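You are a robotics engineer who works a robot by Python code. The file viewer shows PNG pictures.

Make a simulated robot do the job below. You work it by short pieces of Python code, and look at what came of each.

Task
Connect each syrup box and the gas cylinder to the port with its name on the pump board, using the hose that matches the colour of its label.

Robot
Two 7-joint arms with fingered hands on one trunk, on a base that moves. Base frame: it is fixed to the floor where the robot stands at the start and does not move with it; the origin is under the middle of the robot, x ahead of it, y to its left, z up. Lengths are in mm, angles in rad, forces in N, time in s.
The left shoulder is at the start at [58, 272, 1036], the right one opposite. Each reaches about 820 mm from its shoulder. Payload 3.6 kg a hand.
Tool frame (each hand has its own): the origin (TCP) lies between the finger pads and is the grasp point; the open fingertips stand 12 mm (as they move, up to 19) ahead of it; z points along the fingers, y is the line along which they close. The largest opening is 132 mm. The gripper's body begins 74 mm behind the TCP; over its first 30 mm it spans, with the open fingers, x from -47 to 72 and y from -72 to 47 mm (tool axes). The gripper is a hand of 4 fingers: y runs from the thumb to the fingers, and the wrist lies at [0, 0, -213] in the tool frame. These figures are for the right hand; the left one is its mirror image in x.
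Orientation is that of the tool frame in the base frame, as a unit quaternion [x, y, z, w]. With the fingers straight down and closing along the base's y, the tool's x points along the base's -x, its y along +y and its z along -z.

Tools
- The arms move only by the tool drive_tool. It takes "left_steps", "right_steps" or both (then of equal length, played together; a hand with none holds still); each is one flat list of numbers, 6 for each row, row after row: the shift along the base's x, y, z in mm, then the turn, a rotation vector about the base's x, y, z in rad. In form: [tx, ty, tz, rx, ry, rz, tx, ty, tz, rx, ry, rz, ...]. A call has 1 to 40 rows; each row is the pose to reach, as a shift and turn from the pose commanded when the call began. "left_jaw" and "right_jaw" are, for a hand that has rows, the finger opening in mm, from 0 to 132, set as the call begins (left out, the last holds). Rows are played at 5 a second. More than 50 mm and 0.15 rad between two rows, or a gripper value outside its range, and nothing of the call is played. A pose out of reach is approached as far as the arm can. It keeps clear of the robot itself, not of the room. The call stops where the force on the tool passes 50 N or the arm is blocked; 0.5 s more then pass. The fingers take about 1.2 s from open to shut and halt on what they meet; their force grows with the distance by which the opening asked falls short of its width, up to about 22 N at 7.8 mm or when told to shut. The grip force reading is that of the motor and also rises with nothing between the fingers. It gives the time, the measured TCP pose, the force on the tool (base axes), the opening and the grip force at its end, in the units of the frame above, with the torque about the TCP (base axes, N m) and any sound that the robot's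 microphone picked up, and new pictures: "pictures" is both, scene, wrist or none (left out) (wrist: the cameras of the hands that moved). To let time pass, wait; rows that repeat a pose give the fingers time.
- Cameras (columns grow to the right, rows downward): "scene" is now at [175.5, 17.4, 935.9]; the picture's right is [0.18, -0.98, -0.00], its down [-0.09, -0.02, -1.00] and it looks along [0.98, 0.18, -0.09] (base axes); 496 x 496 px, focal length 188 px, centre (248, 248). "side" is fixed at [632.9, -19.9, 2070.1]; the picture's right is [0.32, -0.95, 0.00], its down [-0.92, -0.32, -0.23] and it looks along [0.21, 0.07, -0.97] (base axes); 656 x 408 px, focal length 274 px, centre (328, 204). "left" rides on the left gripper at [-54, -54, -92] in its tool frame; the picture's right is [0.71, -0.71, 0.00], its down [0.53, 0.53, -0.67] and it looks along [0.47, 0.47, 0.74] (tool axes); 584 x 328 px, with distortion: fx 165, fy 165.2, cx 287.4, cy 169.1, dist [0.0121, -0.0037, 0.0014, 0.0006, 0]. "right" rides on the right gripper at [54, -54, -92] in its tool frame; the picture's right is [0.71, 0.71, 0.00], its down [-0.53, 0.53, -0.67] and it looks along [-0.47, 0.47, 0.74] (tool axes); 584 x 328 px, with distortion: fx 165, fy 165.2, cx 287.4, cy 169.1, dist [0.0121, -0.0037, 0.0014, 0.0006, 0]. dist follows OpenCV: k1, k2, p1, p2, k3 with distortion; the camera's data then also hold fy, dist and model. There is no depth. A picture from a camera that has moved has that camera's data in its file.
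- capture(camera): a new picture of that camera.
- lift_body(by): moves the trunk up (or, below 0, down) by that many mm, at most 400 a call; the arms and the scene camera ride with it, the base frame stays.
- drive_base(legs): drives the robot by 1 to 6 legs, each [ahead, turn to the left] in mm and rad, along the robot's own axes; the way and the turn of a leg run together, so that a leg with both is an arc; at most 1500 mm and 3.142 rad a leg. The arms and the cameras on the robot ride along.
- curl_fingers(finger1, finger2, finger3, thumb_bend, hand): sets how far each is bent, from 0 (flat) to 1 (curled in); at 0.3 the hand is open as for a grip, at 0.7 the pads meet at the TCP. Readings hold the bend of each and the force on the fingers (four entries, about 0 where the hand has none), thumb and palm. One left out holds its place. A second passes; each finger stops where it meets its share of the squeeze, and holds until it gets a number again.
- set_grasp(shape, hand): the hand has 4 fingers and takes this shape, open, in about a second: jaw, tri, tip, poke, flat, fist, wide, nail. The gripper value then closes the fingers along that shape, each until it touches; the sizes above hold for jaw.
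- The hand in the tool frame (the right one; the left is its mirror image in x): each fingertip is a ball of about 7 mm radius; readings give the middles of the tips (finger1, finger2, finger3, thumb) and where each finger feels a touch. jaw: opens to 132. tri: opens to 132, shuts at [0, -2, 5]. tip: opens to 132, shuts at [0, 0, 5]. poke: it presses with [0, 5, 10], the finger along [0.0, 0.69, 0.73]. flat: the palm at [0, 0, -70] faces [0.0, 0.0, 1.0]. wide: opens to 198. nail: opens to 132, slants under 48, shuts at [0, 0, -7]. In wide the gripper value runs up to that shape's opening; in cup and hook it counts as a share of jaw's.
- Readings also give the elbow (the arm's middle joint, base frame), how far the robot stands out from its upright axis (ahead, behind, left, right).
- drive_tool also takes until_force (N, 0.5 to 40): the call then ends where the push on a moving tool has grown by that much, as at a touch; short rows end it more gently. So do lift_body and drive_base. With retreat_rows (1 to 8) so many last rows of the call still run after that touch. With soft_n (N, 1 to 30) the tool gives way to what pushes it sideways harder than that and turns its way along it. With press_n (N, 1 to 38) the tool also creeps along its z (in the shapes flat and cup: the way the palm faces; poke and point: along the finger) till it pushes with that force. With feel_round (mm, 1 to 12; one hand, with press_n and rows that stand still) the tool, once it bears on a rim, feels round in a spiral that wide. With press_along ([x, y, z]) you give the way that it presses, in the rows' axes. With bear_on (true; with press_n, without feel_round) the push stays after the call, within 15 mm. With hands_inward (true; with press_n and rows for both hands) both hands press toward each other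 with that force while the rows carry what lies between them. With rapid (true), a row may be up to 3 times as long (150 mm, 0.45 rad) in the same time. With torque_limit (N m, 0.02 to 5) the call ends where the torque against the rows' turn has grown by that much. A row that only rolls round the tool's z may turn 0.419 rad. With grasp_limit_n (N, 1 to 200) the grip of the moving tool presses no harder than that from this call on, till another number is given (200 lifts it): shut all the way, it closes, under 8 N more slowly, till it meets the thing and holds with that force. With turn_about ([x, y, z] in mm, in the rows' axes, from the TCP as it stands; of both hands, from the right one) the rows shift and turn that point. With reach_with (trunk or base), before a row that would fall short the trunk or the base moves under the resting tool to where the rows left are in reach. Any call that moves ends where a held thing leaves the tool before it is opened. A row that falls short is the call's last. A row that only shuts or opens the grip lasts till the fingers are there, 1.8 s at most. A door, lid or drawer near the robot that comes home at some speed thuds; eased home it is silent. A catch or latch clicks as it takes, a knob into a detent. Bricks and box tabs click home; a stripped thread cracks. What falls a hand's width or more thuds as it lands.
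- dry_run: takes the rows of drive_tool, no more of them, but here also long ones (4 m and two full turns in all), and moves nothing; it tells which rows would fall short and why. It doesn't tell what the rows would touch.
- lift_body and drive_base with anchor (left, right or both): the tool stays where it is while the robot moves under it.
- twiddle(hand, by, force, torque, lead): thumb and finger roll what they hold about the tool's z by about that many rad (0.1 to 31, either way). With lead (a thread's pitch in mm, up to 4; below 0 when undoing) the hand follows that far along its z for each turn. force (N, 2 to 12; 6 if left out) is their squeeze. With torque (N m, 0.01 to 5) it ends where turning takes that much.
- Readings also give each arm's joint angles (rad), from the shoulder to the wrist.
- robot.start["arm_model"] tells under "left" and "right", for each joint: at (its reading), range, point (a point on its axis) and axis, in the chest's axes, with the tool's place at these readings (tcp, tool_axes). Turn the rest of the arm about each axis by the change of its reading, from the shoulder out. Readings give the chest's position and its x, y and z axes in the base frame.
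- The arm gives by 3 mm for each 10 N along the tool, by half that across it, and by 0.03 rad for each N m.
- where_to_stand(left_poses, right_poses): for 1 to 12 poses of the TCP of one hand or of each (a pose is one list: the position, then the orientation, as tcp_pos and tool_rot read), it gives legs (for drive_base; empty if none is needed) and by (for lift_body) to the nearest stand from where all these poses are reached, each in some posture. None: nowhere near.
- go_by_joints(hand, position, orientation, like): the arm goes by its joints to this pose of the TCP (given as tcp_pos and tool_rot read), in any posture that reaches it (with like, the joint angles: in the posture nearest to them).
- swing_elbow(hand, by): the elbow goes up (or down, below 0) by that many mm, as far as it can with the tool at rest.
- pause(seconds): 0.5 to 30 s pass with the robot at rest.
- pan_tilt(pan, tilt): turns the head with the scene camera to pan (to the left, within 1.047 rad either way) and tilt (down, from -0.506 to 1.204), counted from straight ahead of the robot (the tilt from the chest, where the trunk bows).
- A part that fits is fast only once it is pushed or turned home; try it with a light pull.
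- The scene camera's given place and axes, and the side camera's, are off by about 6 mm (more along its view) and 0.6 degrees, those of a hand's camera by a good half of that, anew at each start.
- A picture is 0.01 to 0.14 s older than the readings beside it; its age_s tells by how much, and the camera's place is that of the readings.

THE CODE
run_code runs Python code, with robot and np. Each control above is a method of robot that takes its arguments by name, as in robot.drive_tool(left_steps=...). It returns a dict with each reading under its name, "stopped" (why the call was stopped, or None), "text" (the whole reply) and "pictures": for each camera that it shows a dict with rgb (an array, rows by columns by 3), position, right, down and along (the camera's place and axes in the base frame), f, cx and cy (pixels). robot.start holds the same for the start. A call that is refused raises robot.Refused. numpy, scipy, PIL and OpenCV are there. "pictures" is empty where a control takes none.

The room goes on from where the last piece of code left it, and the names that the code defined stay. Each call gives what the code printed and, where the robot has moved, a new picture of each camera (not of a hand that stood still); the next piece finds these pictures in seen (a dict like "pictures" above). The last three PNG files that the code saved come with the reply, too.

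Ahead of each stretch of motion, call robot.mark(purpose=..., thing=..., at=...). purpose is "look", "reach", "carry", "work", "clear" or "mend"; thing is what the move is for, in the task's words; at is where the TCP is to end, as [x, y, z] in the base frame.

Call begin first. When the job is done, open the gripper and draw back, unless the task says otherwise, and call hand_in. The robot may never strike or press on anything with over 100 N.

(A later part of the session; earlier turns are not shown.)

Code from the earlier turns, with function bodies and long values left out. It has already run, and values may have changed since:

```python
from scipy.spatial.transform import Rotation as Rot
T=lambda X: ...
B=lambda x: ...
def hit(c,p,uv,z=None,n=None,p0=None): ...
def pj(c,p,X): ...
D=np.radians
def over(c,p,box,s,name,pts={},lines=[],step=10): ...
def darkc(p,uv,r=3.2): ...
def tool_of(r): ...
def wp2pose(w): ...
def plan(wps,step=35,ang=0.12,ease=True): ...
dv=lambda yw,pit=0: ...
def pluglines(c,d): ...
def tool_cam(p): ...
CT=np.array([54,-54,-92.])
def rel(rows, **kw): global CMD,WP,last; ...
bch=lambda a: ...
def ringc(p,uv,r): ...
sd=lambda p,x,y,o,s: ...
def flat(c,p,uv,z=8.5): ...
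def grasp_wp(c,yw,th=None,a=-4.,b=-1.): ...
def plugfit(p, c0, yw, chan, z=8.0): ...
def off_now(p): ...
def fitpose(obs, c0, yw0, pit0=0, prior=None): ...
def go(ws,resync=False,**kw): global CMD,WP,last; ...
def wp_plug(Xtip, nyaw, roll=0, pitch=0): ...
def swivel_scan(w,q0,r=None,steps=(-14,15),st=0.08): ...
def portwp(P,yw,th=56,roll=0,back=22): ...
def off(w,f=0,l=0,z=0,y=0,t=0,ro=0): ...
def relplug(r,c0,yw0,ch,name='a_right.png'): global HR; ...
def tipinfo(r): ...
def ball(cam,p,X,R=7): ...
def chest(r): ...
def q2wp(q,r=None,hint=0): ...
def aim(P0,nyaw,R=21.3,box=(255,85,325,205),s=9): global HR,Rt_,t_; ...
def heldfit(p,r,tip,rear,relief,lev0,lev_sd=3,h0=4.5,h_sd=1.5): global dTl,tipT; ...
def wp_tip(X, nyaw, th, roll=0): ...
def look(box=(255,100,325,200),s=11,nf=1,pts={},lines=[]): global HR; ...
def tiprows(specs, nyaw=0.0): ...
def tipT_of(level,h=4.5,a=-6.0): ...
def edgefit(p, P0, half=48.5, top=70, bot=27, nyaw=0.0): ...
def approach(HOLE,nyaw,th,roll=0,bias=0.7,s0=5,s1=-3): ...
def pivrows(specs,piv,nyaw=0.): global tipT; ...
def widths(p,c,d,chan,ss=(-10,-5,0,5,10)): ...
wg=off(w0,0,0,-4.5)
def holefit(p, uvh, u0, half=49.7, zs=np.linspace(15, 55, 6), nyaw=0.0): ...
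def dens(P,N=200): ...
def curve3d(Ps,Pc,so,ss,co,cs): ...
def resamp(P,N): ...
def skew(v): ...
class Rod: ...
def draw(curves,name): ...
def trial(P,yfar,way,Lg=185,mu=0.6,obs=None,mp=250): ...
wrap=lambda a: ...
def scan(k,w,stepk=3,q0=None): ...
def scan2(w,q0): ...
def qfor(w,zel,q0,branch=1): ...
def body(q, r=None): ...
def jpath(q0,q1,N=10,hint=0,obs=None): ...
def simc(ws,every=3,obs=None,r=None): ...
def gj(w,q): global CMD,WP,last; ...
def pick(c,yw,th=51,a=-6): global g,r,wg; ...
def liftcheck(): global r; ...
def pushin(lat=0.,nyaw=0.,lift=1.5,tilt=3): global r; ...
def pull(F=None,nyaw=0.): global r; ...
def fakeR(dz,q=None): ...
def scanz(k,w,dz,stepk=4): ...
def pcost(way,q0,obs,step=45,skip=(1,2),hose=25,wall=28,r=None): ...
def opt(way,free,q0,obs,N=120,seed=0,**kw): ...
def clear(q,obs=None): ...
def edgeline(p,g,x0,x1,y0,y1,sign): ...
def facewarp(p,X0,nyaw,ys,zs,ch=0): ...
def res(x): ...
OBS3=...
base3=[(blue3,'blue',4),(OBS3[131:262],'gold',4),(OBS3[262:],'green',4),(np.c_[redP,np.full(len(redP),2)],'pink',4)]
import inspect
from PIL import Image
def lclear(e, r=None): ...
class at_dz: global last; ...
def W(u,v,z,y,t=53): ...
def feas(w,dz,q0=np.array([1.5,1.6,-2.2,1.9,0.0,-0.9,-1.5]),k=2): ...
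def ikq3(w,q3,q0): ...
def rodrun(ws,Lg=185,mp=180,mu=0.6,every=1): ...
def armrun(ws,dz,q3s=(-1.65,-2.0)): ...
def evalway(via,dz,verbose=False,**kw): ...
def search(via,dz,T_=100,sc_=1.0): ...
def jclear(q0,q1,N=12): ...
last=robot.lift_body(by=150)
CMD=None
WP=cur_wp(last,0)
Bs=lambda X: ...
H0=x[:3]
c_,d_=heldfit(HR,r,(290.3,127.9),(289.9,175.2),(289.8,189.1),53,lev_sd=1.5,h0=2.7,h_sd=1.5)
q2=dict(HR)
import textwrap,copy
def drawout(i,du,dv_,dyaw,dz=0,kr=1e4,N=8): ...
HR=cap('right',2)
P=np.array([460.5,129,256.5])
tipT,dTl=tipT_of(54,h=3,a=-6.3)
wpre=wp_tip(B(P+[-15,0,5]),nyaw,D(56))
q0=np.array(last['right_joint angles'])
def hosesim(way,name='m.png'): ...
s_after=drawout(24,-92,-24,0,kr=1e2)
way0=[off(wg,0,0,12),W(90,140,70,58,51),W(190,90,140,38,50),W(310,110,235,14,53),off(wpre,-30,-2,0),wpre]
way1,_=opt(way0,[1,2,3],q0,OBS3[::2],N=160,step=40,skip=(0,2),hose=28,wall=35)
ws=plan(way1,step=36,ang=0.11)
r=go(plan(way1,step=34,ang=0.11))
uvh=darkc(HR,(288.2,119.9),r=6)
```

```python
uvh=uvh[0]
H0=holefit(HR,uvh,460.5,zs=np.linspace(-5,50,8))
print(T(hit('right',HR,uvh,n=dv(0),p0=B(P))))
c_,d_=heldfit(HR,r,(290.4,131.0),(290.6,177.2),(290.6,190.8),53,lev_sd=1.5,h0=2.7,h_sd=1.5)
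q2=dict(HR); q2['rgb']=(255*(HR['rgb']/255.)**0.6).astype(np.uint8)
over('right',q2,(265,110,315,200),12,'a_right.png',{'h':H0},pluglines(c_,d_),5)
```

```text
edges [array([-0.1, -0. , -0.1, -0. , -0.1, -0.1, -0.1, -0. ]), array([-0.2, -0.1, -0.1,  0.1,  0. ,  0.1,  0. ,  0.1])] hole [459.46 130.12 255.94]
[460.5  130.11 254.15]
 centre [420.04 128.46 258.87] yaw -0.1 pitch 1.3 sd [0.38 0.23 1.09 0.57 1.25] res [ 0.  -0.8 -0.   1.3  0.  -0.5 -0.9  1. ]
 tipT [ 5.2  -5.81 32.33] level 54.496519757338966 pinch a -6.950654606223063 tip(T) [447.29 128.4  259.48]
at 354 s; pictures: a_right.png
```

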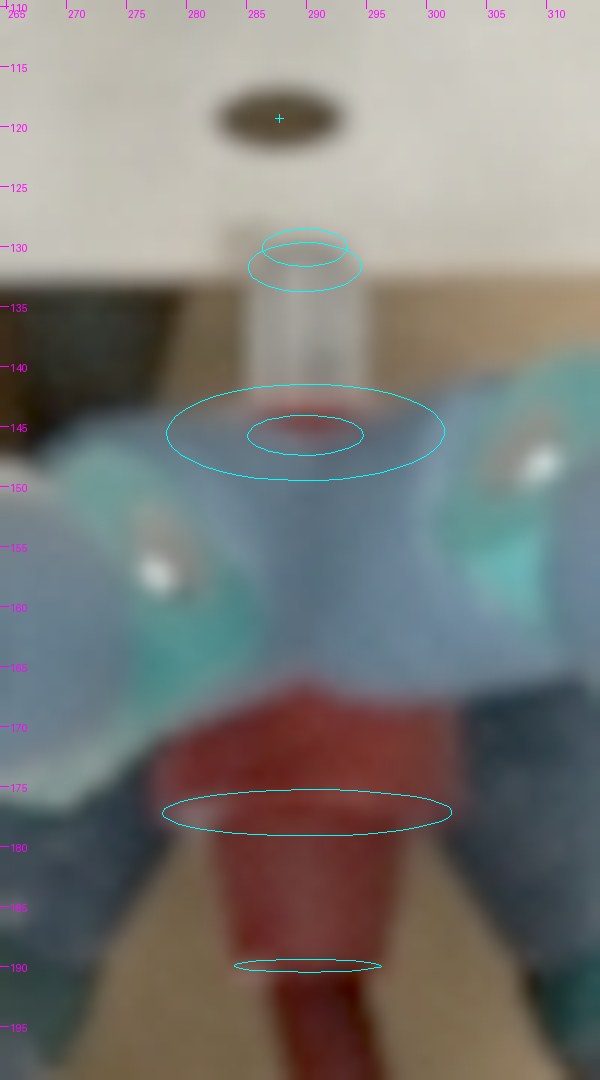

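```python
nyaw=0.; HOLE=H0; n=dv(nyaw); OFF=CMD[0]-tool_cam(HR)[0]; print(OFF)
wa_=approach(HOLE,nyaw,D(56),bias=0.8,s0=4.5,s1=-3.5); print(np.array(wa_)[[0,-1]])
robot.mark(purpose='work',thing='red hose plug into the COLA pump',at=[float(x) for x in wp2pose(off(wa_[-1],12,0,7))[0]])
r=go(plan([WP,wa_[0]],step=6,ang=0.05,ease=False))
r=go(wa_[1:],until_force=2.5); tipinfo(r)
look(box=(270,114,310,150),s=25)
```

```text
[-0.06  1.03 -0.21]
ray [ 1.    0.01 -1.95]
[[428.25 130.58 274.14   0.     0.98   0.  ]
 [436.25 130.65 258.52   0.     0.98   0.  ]]
stopped None | t 356.9
 tcp(T) [424.43 131.52 277.  ] F(T) [-0.02  0.22 -0.1 ] tq(T) [ 0.01 -0.03 -0.01] elbow(T) [ 150. -115.  518.]
 q [ 1.46  1.04 -1.71  1.72  0.55 -1.12 -2.11] w 15.8 gf 15.9 jaw bend [0.72, 0.63, 0.63, 0.68] ff [0.0, 20.9, 20.4, 0.0, 0.0, 0.0]
 tips [[6.2, 0.7, 1.3], [-0.3, 18.8, 4.7], [-18.3, -0.2, 5.8], [-0.6, -4.1, 2.9]]
 >> right_touch: [-, [-2.0, 16.0, 4.7], [-15.7, 2.3, 5.2], -]
 >> right joints allow a turn about the tool's z of: [6.283, -1.396]
 pinch [428.56 131.52 274.18] ypr deg [ 0.04 55.71 -0.24]
stopped stopped in row 7 (right hand): the force on the tool changed by as much as was asked; the commanded pose now lies on the row's line, as far along as the tool got | t 359.1
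 tcp(T) [427.38 130.   267.2 ] F(T) [-0.74 -0.26 -0.4 ] tq(T) [-0.01 -0.03  0.04] elbow(T) [ 150. -111.  516.]
 q [ 1.45  1.03 -1.71  1.69  0.53 -1.1  -2.11] w 15.7 gf 15.9 jaw bend [0.72, 0.63, 0.63, 0.68] ff [0.0, 20.5, 20.2, 0.1, 0.1, 0.0]
 tips [[6.2, 0.7, 1.3], [-0.3, 18.8, 4.7], [-18.3, -0.2, 5.8], [-0.1, -5.0, 1.1]]
 >> right_touch: [-, [-1.7, 15.9, 4.4], [-16.2, 1.5, 4.6], -]
 >> right joints allow a turn about the tool's z of: [6.283, -1.396]
 >> stopped in row 7 (right hand): the force on the tool changed by as much as was asked; the commanded pose now lies on the row's line, as far along as the tool got
 pinch [431.52 129.98 264.39] ypr deg [ 0.01 55.79 -0.29]
 tips x',y',z [[3.9, 4.9, 1.3], [-13.5, 13.1, 4.7], [-12.8, -13.1, 5.8], [3.5, -3.6, 1.1]] lower dist 26.2
at 360 s; pictures: scene, right, side, a_right.png
```

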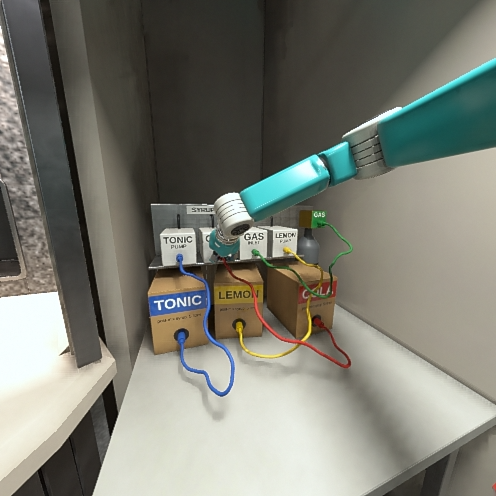

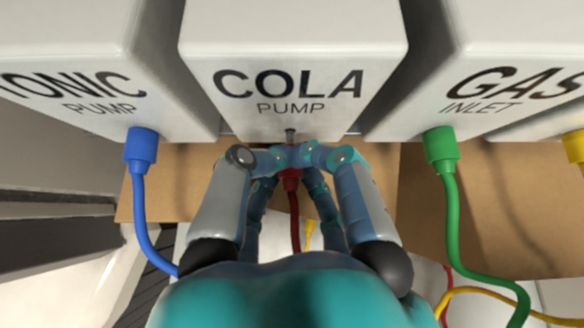

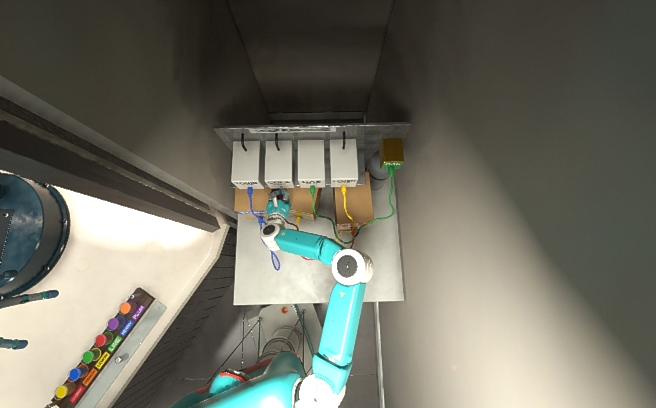

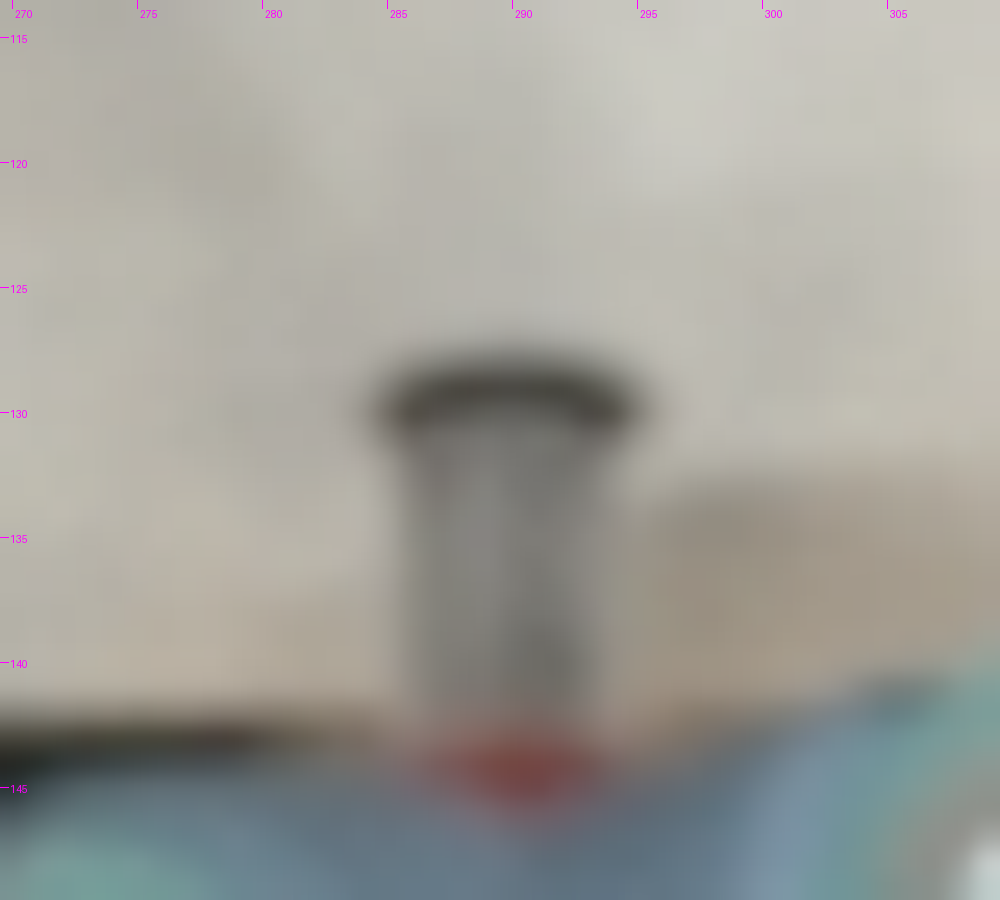

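```python
t_,Rt_=tool_cam(HR); tip=t_+Rt_@tipT; print('tip',T(tip),pj('right',HR,tip),'hole',T(H0),pj('right',HR,H0))
g_=HR['rgb'].astype(float).mean(2); np.set_printoptions(linewidth=200); print(g_[125:136,283:298].round().astype(int))
```

```text
tip [458.69 130.2  257.87] [[290.4  130.67]] hole [459.46 130.12 255.94] [[290.45 130.89]]
[[135 137 138 138 141 142 143 143 144 147 148 150 152 151 151]
 [134 135 137 138 138 140 139 139 141 145 146 150 151 152 151]
 [133 134 133 129 126 123 119 116 120 126 131 140 147 151 152]
 [134 128 113  95  83  73  68  67  68  74  86 105 127 145 150]
 [127 113  82  53  37  31  31  32  31  31  39  59  95 128 145]
 [124 102  64  37  38  41  47  48  45  40  32  40  79 119 142]
 [128 113  81  57  60  64  67  64  65  62  56  66 100 127 143]
 [134 128 106  75  65  71  74  70  67  65  71  93 119 131 133]
 [138 137 115  85  71  76  81  72  69  71  80 101 119 121 113]
 [141 140 122  90  77  82  84  77  71  76  84  97 108 103  98]
 [142 139 122  94  81  84  85  77  76  78  89  97 101  98  94]]
at 360 s; pictures: none, as the robot has not moved
```

```python
r=rel([[1,0,-0.3],[2,0,-0.5],[3,0,-0.6],[3.5,0,-0.6],[3.5,0,-0.6]]); tipinfo(r)
look(box=(270,114,310,150),s=25)
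t_,Rt_=tool_cam(HR); tip=t_+Rt_@tipT; print('tip',T(tip),pj('right',HR,tip),'hole',T(H0),pj('right',HR,H0))
```

```text
stopped None | t 364.9
 tcp(T) [428.21 130.22 268.2 ] F(T) [-6.69 -0.5  -1.3 ] tq(T) [0.02 0.06 0.04] elbow(T) [ 150. -107.  516.]
 q [ 1.45  1.02 -1.71  1.68  0.54 -1.09 -2.12] w 15.7 gf 16.3 jaw bend [0.72, 0.63, 0.63, 0.68] ff [0.1, 19.6, 19.9, 0.1, 0.0, 0.2]
 tips [[6.4, -0.1, 0.1], [-0.3, 18.8, 4.7], [-18.3, -0.2, 5.8], [-0.1, -5.0, 1.1]]
 >> right_touch: [-, [-2.1, 16.2, 5.0], [-16.4, 1.8, 5.2], -]
 >> right joints allow a turn about the tool's z of: [6.283, -1.396]
 pinch [432.34 130.23 265.38] ypr [ 0.13 55.63 -0.11]
 tips x',y',z [[4.6, 4.5, 0.1], [-13.5, 13.1, 4.7], [-12.8, -13.1, 5.8], [3.5, -3.6, 1.1]] lower dist 26.2
tip [457.19 130.45 257.24] [[290.4  130.67]] hole [459.46 130.12 255.94] [[290.75 128.93]]
at 366 s; pictures: scene, side, a_right.png
```

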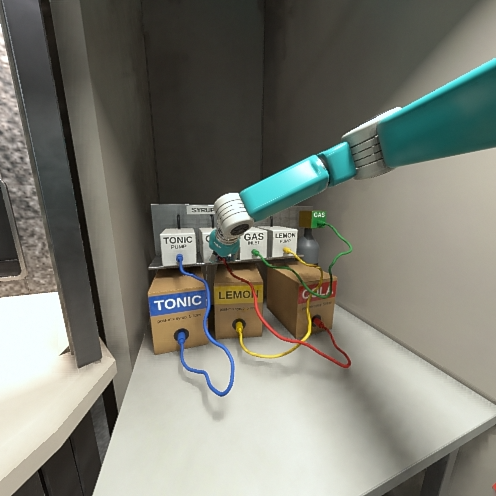

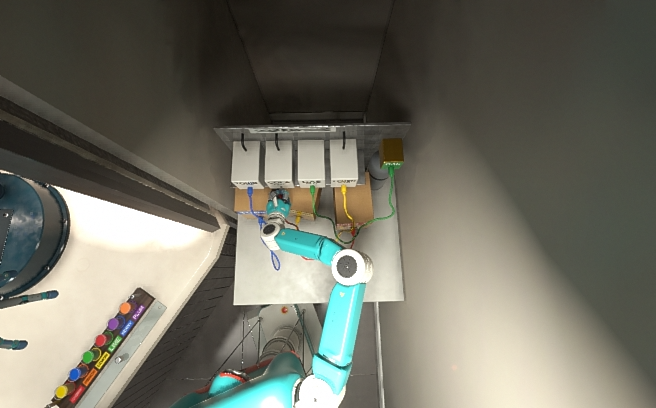

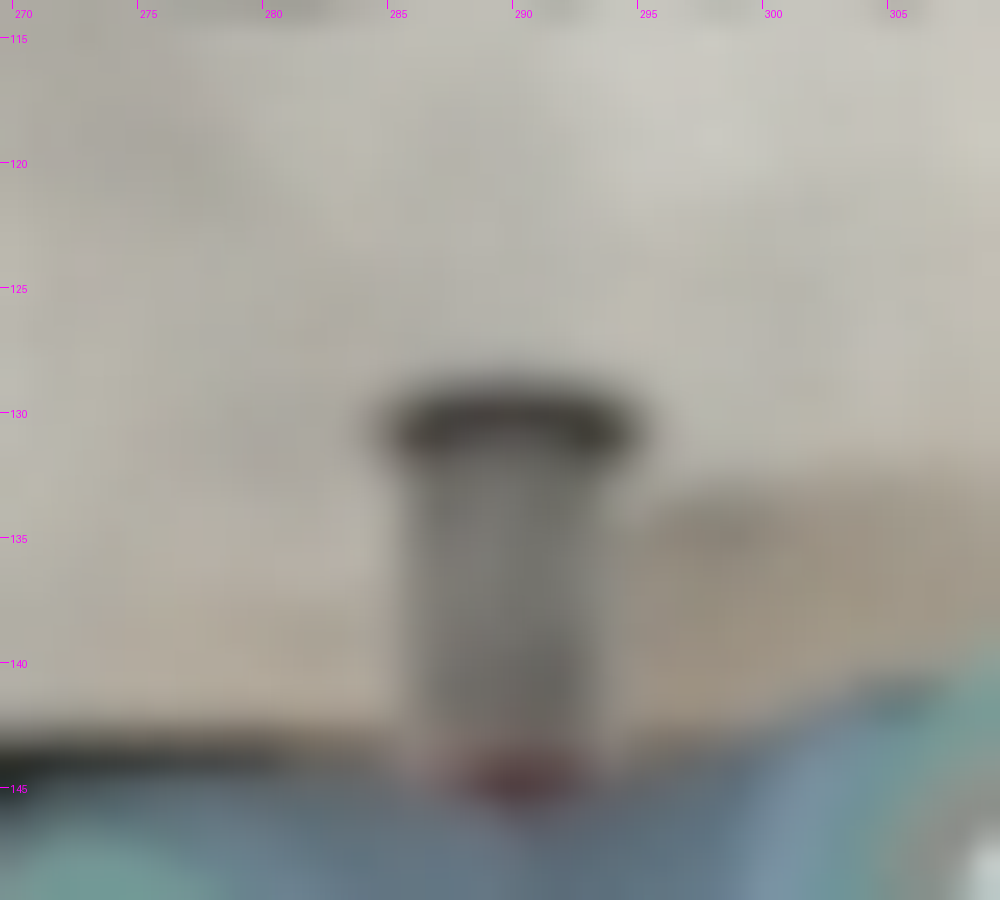

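```python
r=rel([[-3,0,0.3],[-4.8,0,0.9],[-4.8,0,1.7],[-4.0,0,1.7]])
pushin(0.,nyaw,lift=0.3)
```

```text
stopped None | t 370.6
 tcp(T) [427.58 129.39 269.6 ] F(T) [-1.16 -0.53 -1.3 ] tq(T) [ 0.01 -0.07 -0.01] elbow(T) [ 150. -112.  514.]
 q [ 1.45  1.03 -1.71  1.69  0.53 -1.1  -2.11] w 15.6 gf 16.5 jaw bend [0.72, 0.63, 0.63, 0.68] ff [0.1, 20.2, 21.0, 0.1, 0.1, 0.1]
 tips [[6.4, -0.1, 0.1], [0.0, 17.9, 5.2], [-18.3, -0.2, 5.8], [-0.1, -5.0, 1.1]]
 >> right_touch: [-, [-2.3, 15.9, 4.9], [-15.7, 1.7, 5.0], -]
 >> right joints allow a turn about the tool's z of: [6.283, -1.396]
 pinch [431.72 129.37 266.79] ypr [-0.09 55.78 -0.24]
stopped None | t 372.9
 tcp(T) [430.57 130.84 268.7 ] F(T) [-9.35 -1.32 -1.1 ] tq(T) [-0.05  0.13  0.  ] elbow(T) [ 151. -111.  517.]
 q [ 1.45  1.02 -1.71  1.67  0.55 -1.09 -2.12] w 15.6 gf 15.5 jaw bend [0.72, 0.63, 0.63, 0.68] ff [0.0, 19.8, 20.6, 0.0, 0.1, 0.0]
 tips [[6.4, -0.1, 0.1], [0.0, 17.9, 5.2], [-19.0, -0.1, 5.8], [-0.1, -5.0, 1.1]]
 >> right_mean force: [-7.5, -3.54, -0.78]
 >> right_touch: [-, [-2.4, 16.3, 4.1], [-16.0, 1.8, 5.2], -]
 >> right joints allow a turn about the tool's z of: [6.283, -1.396]
 pinch [434.69 130.84 265.86] ypr [ 0.14 55.4  -0.08]
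 tips x',y',z [[4.6, 4.5, 0.1], [-12.7, 12.7, 5.2], [-13.4, -13.5, 5.8], [3.5, -3.6, 1.1]] lower dist 26.2
advance 2.9738235869979235
at 374 s; pictures: scene, side, a_right.png
```

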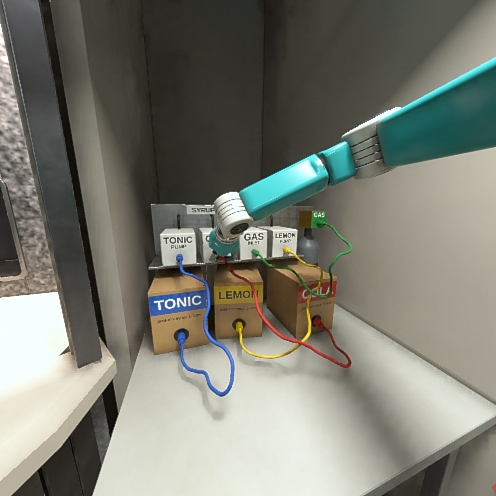

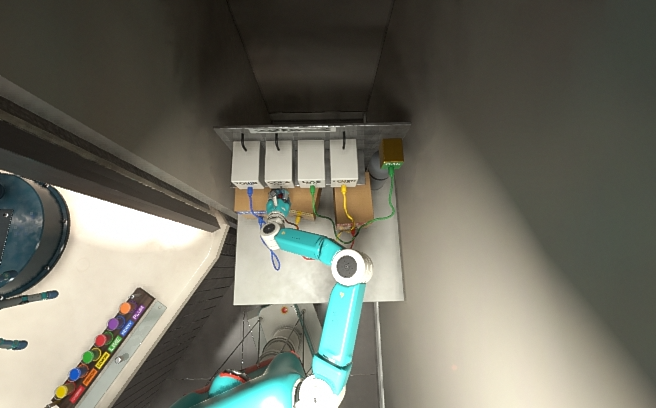

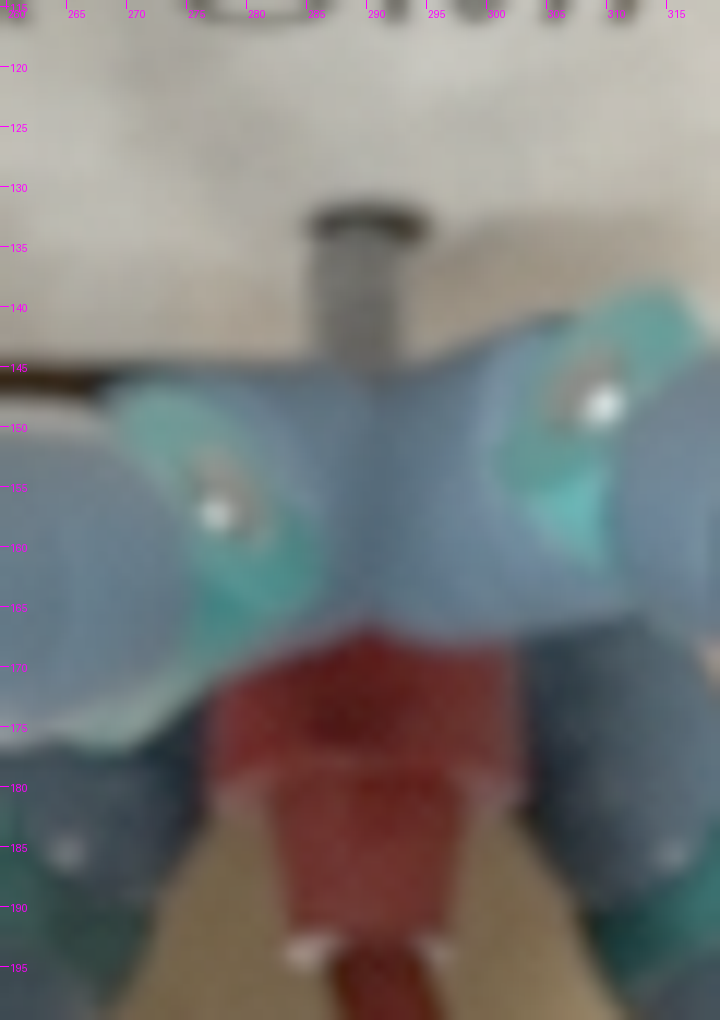

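```python
HB=HR
q2=dict(HR); a=HR['rgb'].astype(float); q2['rgb']=np.clip(255*(np.clip(a-10,0,255)/150)**0.7,0,255).astype(np.uint8)
over('right',q2,(275,125,305,150),32,'z.png',{},[],5)
q2['rgb']=np.clip(255*(a/90)**0.7,0,255).astype(np.uint8)
over('right',q2,(270,163,310,203),24,'z2.png',{},[],5)
g_=a.mean(2); print(g_[128:142,282:299].round().astype(int))
```

```text
[[129 129 131 131 134 135 137 140 142 140 140 141 143 145 146 146 145]
 [126 127 129 132 132 134 136 138 140 140 142 142 143 144 146 145 144]
 [128 127 130 130 131 130 129 131 131 130 132 134 137 141 144 145 142]
 [130 130 127 124 117 108 103  99  94  95 101 106 116 130 139 142 140]
 [128 127 121 107  83  65  56  52  48  49  52  60  75  96 122 134 135]
 [126 122 112  84  51  32  31  34  32  27  23  25  39  65 101 119 122]
 [126 122 112  85  54  40  45  50  47  41  33  28  35  62  92 108 107]
 [126 125 121 103  73  61  58  58  56  56  52  50  59  77  94  98  95]
 [126 126 124 102  74  63  62  61  58  59  61  71  80  88  91  90  88]
 [124 124 121  96  71  65  64  63  59  60  66  77  87  88  88  89  89]
 [119 121 119  94  74  68  66  62  61  62  67  79  86  91  91  91  91]
 [115 118 115  95  75  66  62  61  58  58  64  78  89  92  94  94  95]
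 [112 113 112  95  77  65  60  57  54  55  60  77  91  96  97  97  98]
 [111 112 111  94  74  61  58  57  56  55  60  78  91  98  98 100  99]]
at 374 s; pictures: z.png, z2.png
```

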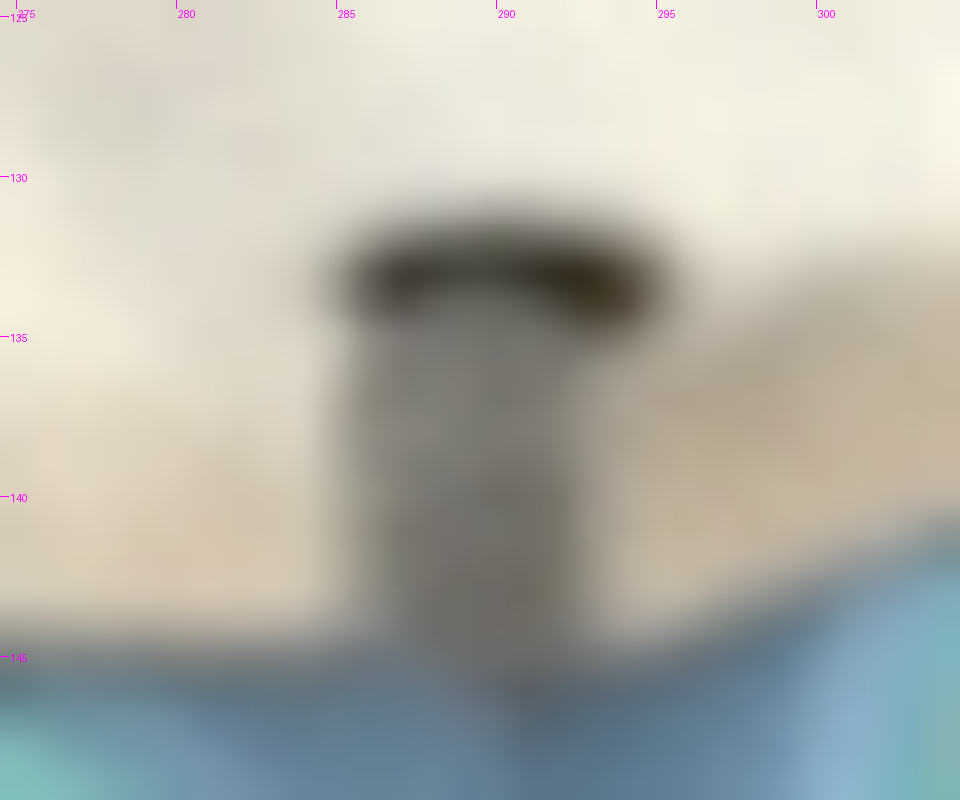

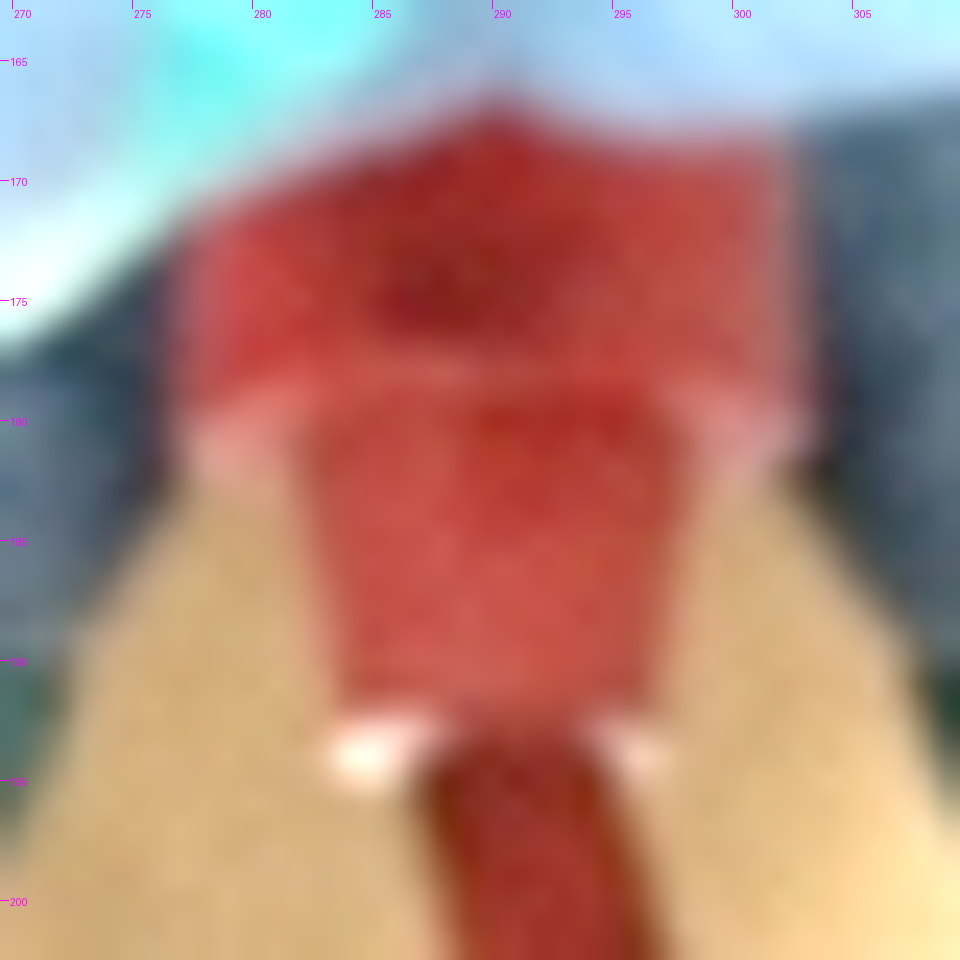

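```python
robot.mark(purpose='mend',thing='red hose plug caught on the lip of the COLA pump port',at=[float(x) for x in wp2pose(off(WP,-6,0,0))[0]])
r=rel([[-4,0,0],[-9,0,0.3],[-12.5,0,0.8],[-13,0,1]]); tipinfo(r)
look(box=(265,110,315,200),s=12,nf=2)
```

```text
stopped None | t 376.7
 tcp(T) [421.07 130.53 270.6 ] F(T) [-0.06 -0.73 -0.5 ] tq(T) [ 0.02 -0.02  0.04] elbow(T) [ 151. -113.  516.]
 q [ 1.45  1.04 -1.71  1.72  0.53 -1.12 -2.1 ] w 15.6 gf 16.3 jaw bend [0.72, 0.63, 0.63, 0.68] ff [0.1, 19.7, 21.3, 0.0, 0.0, 0.0]
 tips [[5.3, -0.2, 1.1], [0.0, 17.9, 5.2], [-19.0, -0.1, 5.8], [-0.1, -5.0, 1.1]]
 >> right_touch: [-, [-1.9, 15.8, 5.1], [-16.5, 2.0, 5.3], -]
 >> right joints allow a turn about the tool's z of: [6.283, -1.396]
 pinch [425.2  130.51 267.78] ypr [-0.14 55.73 -0.33]
 tips x',y',z [[3.9, 3.6, 1.1], [-12.7, 12.7, 5.2], [-13.4, -13.5, 5.8], [3.5, -3.6, 1.1]] lower dist 26.2
at 378 s; pictures: scene, right, side, a_right.png
```

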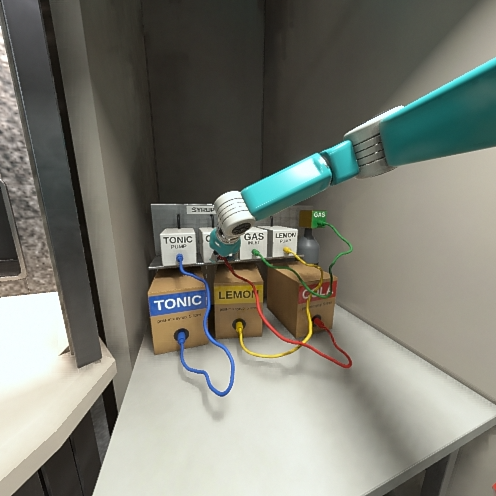

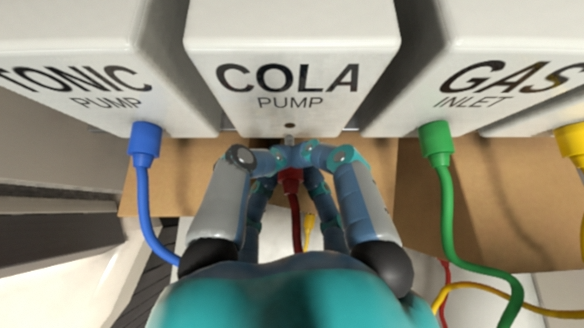

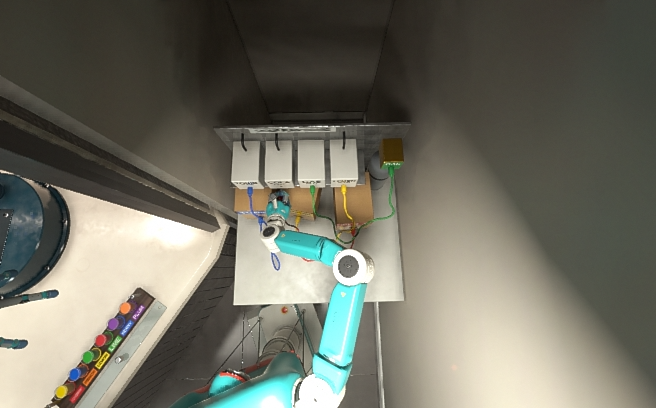

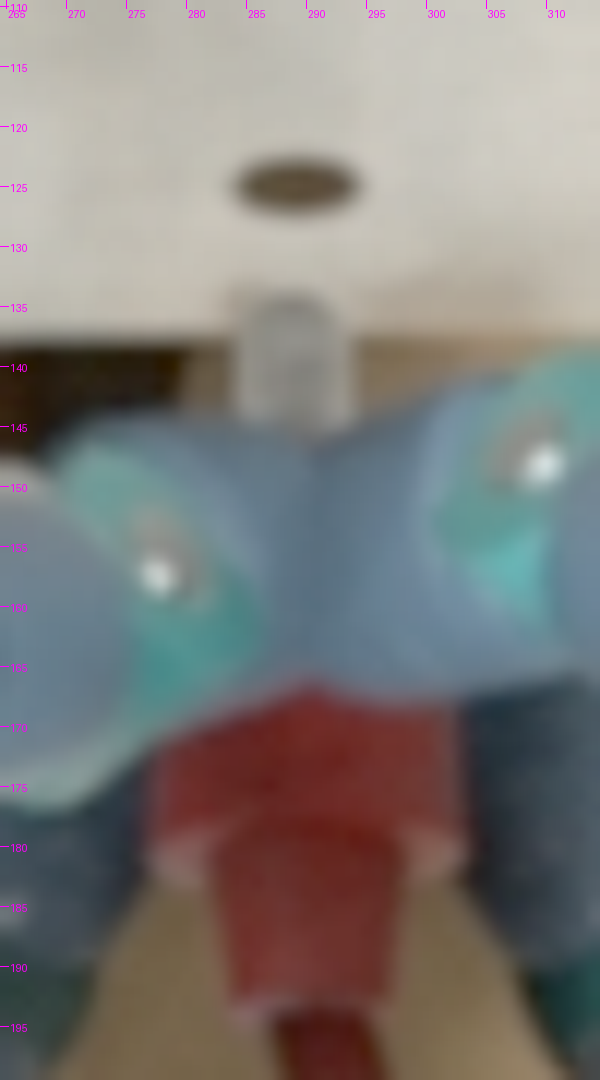

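```python
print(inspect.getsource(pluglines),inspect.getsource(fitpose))
a=HR['rgb'].astype(float); red=a[...,0]-a[...,2]
np.set_printoptions(linewidth=220)
print(red[170:198,273:307].round().astype(int))
print(a.mean(2)[130:146,281:298].round().astype(int))
q2=dict(HR); q2['rgb']=np.clip(255*(a/110)**0.75,0,255).astype(np.uint8); ims=[]
for lev in (57,62,67):
    c_,d_=heldfit(HR,r,(289.4,135.6),(290.3,181.3),(290.8,194.2),lev,lev_sd=0.2,h0=2.7,h_sd=1.5)
    over('right',q2,(270,128,310,200),12,'t.png',{},pluglines(c_,d_),5); ims.append(np.array(Image.open('t.png')))
Image.fromarray(np.hstack(ims)).save('t.png')
```

```text
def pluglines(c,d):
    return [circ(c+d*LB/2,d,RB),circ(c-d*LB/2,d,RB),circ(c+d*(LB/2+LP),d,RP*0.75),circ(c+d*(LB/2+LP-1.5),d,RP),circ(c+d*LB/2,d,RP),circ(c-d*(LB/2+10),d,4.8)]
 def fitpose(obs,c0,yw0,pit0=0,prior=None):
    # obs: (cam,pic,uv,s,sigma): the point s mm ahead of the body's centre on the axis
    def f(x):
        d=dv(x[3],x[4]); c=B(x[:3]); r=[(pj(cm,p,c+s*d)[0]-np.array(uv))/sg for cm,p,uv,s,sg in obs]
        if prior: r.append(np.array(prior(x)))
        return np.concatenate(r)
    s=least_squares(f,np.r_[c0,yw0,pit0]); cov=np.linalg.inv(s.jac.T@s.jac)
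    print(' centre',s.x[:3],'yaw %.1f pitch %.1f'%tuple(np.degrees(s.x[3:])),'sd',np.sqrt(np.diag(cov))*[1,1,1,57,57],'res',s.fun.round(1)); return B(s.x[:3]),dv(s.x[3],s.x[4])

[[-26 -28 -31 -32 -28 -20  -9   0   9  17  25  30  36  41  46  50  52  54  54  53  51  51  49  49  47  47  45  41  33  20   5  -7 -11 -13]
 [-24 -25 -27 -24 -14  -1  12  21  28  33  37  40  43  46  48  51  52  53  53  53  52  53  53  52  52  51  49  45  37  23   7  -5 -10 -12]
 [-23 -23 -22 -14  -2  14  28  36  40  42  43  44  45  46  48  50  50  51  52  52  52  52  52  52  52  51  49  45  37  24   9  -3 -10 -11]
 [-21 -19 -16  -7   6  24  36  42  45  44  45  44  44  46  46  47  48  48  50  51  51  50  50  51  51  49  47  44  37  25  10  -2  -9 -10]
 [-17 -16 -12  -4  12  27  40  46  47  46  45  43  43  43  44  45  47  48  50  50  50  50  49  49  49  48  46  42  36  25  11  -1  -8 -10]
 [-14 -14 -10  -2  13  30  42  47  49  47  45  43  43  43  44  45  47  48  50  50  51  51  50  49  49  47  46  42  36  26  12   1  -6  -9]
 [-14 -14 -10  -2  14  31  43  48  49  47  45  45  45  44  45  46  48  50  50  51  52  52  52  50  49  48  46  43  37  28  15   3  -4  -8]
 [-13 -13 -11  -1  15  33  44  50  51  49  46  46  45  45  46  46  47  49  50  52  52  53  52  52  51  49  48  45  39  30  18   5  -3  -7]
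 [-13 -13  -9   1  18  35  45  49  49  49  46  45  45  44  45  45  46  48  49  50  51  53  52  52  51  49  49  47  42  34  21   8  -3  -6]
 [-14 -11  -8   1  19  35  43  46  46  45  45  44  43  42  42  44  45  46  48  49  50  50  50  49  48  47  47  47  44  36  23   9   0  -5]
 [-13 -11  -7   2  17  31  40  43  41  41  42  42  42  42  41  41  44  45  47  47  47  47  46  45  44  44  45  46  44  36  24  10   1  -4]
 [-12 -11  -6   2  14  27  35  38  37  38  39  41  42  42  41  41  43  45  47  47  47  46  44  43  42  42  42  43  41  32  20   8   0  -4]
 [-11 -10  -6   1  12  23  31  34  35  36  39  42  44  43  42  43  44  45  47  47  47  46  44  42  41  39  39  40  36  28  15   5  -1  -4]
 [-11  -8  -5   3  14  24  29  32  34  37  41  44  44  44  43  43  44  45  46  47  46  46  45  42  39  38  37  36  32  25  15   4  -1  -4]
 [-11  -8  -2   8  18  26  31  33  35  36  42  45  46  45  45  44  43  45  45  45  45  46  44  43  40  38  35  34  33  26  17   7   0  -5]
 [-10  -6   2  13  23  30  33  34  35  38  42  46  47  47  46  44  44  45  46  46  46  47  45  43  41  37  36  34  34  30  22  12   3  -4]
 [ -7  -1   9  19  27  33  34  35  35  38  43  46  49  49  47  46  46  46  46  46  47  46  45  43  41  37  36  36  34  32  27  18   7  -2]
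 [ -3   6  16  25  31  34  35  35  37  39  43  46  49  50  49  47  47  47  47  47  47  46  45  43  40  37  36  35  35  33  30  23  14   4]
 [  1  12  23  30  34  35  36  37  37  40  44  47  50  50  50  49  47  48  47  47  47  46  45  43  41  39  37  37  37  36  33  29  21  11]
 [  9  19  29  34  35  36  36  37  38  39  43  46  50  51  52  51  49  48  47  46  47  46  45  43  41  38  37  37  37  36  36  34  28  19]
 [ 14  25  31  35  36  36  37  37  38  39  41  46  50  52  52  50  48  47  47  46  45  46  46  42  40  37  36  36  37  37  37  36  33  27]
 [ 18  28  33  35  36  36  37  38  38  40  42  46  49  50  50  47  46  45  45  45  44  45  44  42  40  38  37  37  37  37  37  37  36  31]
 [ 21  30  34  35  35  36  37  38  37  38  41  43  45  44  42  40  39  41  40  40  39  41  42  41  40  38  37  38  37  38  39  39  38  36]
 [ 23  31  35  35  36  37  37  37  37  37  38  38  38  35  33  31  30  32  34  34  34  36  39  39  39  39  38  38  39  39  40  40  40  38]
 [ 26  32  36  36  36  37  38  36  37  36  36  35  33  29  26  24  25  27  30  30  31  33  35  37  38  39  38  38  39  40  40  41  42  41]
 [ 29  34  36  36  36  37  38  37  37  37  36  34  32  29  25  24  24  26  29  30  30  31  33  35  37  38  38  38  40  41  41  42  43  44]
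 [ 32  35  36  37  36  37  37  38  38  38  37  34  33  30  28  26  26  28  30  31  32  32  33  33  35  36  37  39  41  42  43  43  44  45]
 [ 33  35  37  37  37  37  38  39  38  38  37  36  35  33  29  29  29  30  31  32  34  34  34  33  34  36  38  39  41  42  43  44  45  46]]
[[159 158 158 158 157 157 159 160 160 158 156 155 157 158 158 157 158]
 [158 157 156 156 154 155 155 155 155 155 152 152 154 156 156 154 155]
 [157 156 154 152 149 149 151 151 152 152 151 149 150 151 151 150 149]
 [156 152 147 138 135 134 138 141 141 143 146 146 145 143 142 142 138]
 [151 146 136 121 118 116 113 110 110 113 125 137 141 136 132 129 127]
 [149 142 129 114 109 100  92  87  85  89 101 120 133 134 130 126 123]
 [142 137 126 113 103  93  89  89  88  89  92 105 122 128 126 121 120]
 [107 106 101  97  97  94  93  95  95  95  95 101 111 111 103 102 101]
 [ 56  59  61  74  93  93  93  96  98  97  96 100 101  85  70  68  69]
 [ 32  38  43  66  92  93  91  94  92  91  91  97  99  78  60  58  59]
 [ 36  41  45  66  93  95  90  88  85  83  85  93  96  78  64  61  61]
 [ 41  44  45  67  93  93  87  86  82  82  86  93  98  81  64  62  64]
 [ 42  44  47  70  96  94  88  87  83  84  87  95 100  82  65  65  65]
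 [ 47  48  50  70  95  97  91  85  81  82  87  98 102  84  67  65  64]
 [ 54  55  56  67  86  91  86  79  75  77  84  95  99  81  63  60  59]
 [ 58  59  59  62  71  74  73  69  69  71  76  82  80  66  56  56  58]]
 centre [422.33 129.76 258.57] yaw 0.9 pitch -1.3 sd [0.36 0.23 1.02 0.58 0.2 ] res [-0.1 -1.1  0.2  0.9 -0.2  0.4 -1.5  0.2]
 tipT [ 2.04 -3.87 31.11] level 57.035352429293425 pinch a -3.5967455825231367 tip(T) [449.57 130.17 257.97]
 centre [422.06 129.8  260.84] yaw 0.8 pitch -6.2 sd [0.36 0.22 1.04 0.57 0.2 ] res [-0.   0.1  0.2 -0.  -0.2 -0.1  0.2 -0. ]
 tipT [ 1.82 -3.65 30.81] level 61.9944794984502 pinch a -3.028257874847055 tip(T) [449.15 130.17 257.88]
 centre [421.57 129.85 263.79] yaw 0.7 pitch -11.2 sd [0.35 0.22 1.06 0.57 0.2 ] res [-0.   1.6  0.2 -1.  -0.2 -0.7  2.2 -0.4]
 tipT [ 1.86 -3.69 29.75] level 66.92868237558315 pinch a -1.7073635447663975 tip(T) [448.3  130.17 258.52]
at 378 s; pictures: t.png
```

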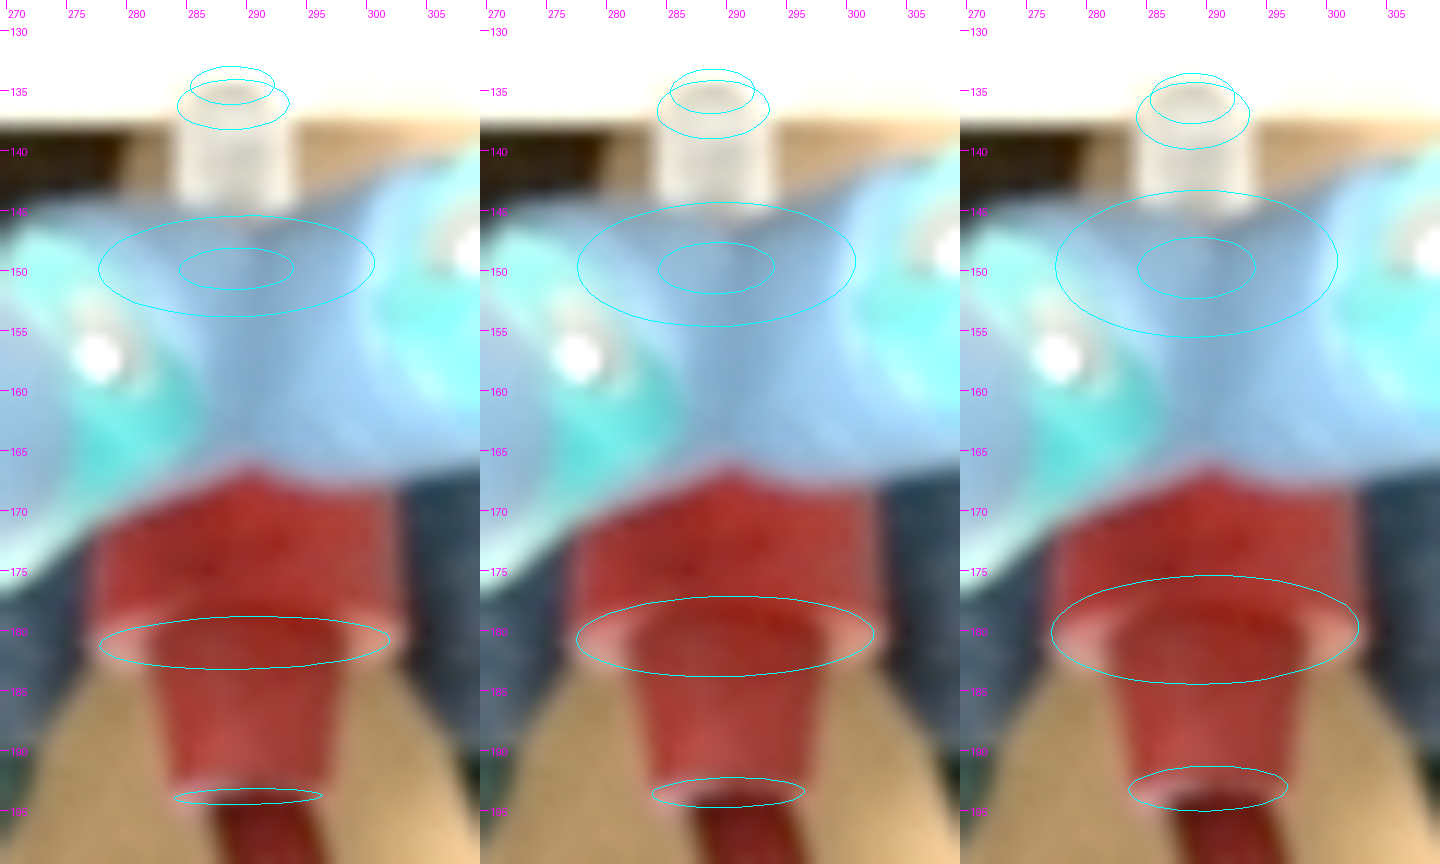

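```python
c_,d_=heldfit(HR,r,(289.4,135.7),(290.3,181.3),(290.8,194.2),62,lev_sd=0.5,h0=2.7,h_sd=1.5)
uvh=darkc(HR,(289.7,125.4),r=6)[0]; H0=holefit(HR,uvh,460.,zs=np.linspace(-5,50,8))
t_,Rt_=tool_cam(HR); gap=(H0-(t_+Rt_@tipT))@n; ray=tipT-CT; ray/=(Rt_@ray)@n; print('gap',gap)
tipT=tipT+ray*np.clip(gap-9.1,0,1.3)
t0_,R0_=tool_of(last); CMD=(t0_,Rot.from_matrix(R0_)); OFF=CMD[0]-t_; print(OFF)
HOLE=H0; wa_=approach(HOLE,nyaw,D(64),bias=0.85,s0=3,s1=-3); print(np.array(wa_)[[0,-1]])
simc([wa_[0],off(wa_[-1],12,0,4)],1,OBS3)
robot.mark(purpose='work',thing='red hose plug into the COLA pump',at=[float(x) for x in wp2pose(off(wa_[-1],12,0,4))[0]])
r=go(list(plan([WP,off(wa_[0],-1.5,0,1.5)],step=6,ang=0.04,ease=False))+[wa_[0]]); tipinfo(r)
look(box=(270,118,310,150),s=25)
t_,Rt_=tool_cam(HR); tip=t_+Rt_@tipT; print('tip',T(tip),pj('right',HR,tip),'hole',T(H0),pj('right',HR,H0)); print(HR['rgb'].mean(2)[129:143,282:298].round().astype(int))
```

```text
centre [422.06 129.8  260.68] yaw 0.8 pitch -6.2 sd [0.36 0.22 1.07 0.57 0.48] res [-0.   0.1  0.2  0.  -0.2 -0.1  0.1 -0. ]
 tipT [ 1.74 -3.56 30.89] level 61.98358162079162 pinch a -3.048755578884564 tip(T) [449.15 130.16 257.74]
 edges [array([ 0.1, -0. , -0.1,  0.1, -0.1, -0. ,  0. ,  0. ]), array([ 0.2, -0.1, -0.1, -0. , -0. ,  0. ,  0. ,  0. ])] hole [459.93 129.77 255.55]
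gap 10.778800419907828
[-0.96  1.35 -1.41]
ray [ 1.    0.   -1.52]
[[429.89 130.43 270.06  -0.01   1.12   0.  ]
 [435.89 130.44 260.97  -0.01   1.12   0.  ]]
0 [430. 130. 270.] [ 1.41  1.01 -1.72  1.73  0.33 -1.2  -1.98] err0.000 el [ 151. -109.  501.] {'hose': 46, 'box': 5, 'wall': 211, 'table': 257}
1 [448. 130. 265.] [ 1.4   0.98 -1.72  1.64  0.33 -1.14 -1.99] err0.000 el [ 153. -102.  497.] {'hose': 47, 'box': -13, 'wall': 217, 'table': 252}
stopped None | t 381.2
 tcp(T) [426.95 130.27 271.8 ] F(T) [-1.57 -1.34 -0.9 ] tq(T) [ 0.01 -0.01  0.02] elbow(T) [ 150. -110.  502.]
 q [ 1.4   1.01 -1.72  1.74  0.32 -1.19 -1.98] w 15.6 gf 16.3 jaw bend [0.72, 0.63, 0.63, 0.68] ff [0.1, 19.0, 20.2, 0.0, 0.0, 0.0]
 tips [[5.3, -0.2, 1.1], [0.0, 17.9, 5.2], [-18.0, -0.1, 5.6], [-0.1, -5.0, 1.1]]
 >> right_touch: [-, [-2.1, 16.5, 5.1], [-16.2, 2.2, 5.0], -]
 >> right joints allow a turn about the tool's z of: [6.283, -1.571]
 pinch [431.45 130.25 269.63] ypr deg [-0.3  64.27  0.11]
 tips x',y',z [[3.9, 3.6, 1.1], [-12.7, 12.7, 5.2], [-12.7, -12.8, 5.6], [3.5, -3.6, 1.1]] lower dist 25.5
tip [456.29 130.   260.21] [[289.33 135.71]] hole [459.93 129.77 255.55] [[289.51 135.19]]
[[146 145 142 143 144 143 142 143 143 142 146 150 154 157 159 160]
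 [145 143 141 139 139 136 134 136 136 135 138 145 149 153 155 157]
 [146 144 141 134 130 127 126 124 122 123 129 138 144 148 150 154]
 [144 142 134 125 114 104  99  96  96 102 110 124 137 144 147 150]
 [144 140 123  95  73  65  62  61  57  60  70  92 117 136 143 145]
 [142 131  99  60  50  59  63  64  59  49  40  58  93 124 136 142]
 [139 120  80  58  70  77  76  77  79  77  56  48  81 115 131 137]
 [137 121  91  80  84  87  84  83  84  87  79  69  93 119 132 135]
 [136 130 109  91  89  90  88  85  86  93  95  99 112 128 134 136]
 [137 132 114  95  89  90  89  84  85  90 101 112 125 131 132 133]
 [140 135 115  94  87  85  84  80  78  83  94 111 121 123 124 126]
 [138 136 116  95  86  85  79  73  69  75  88 105 115 117 120 122]
 [140 135 119  96  84  81  78  73  68  75  88 103 112 114 116 121]
 [141 136 123  97  84  83  81  76  73  76  90 106 115 117 116 119]]
at 382 s; pictures: scene, right, side, a_right.png
```

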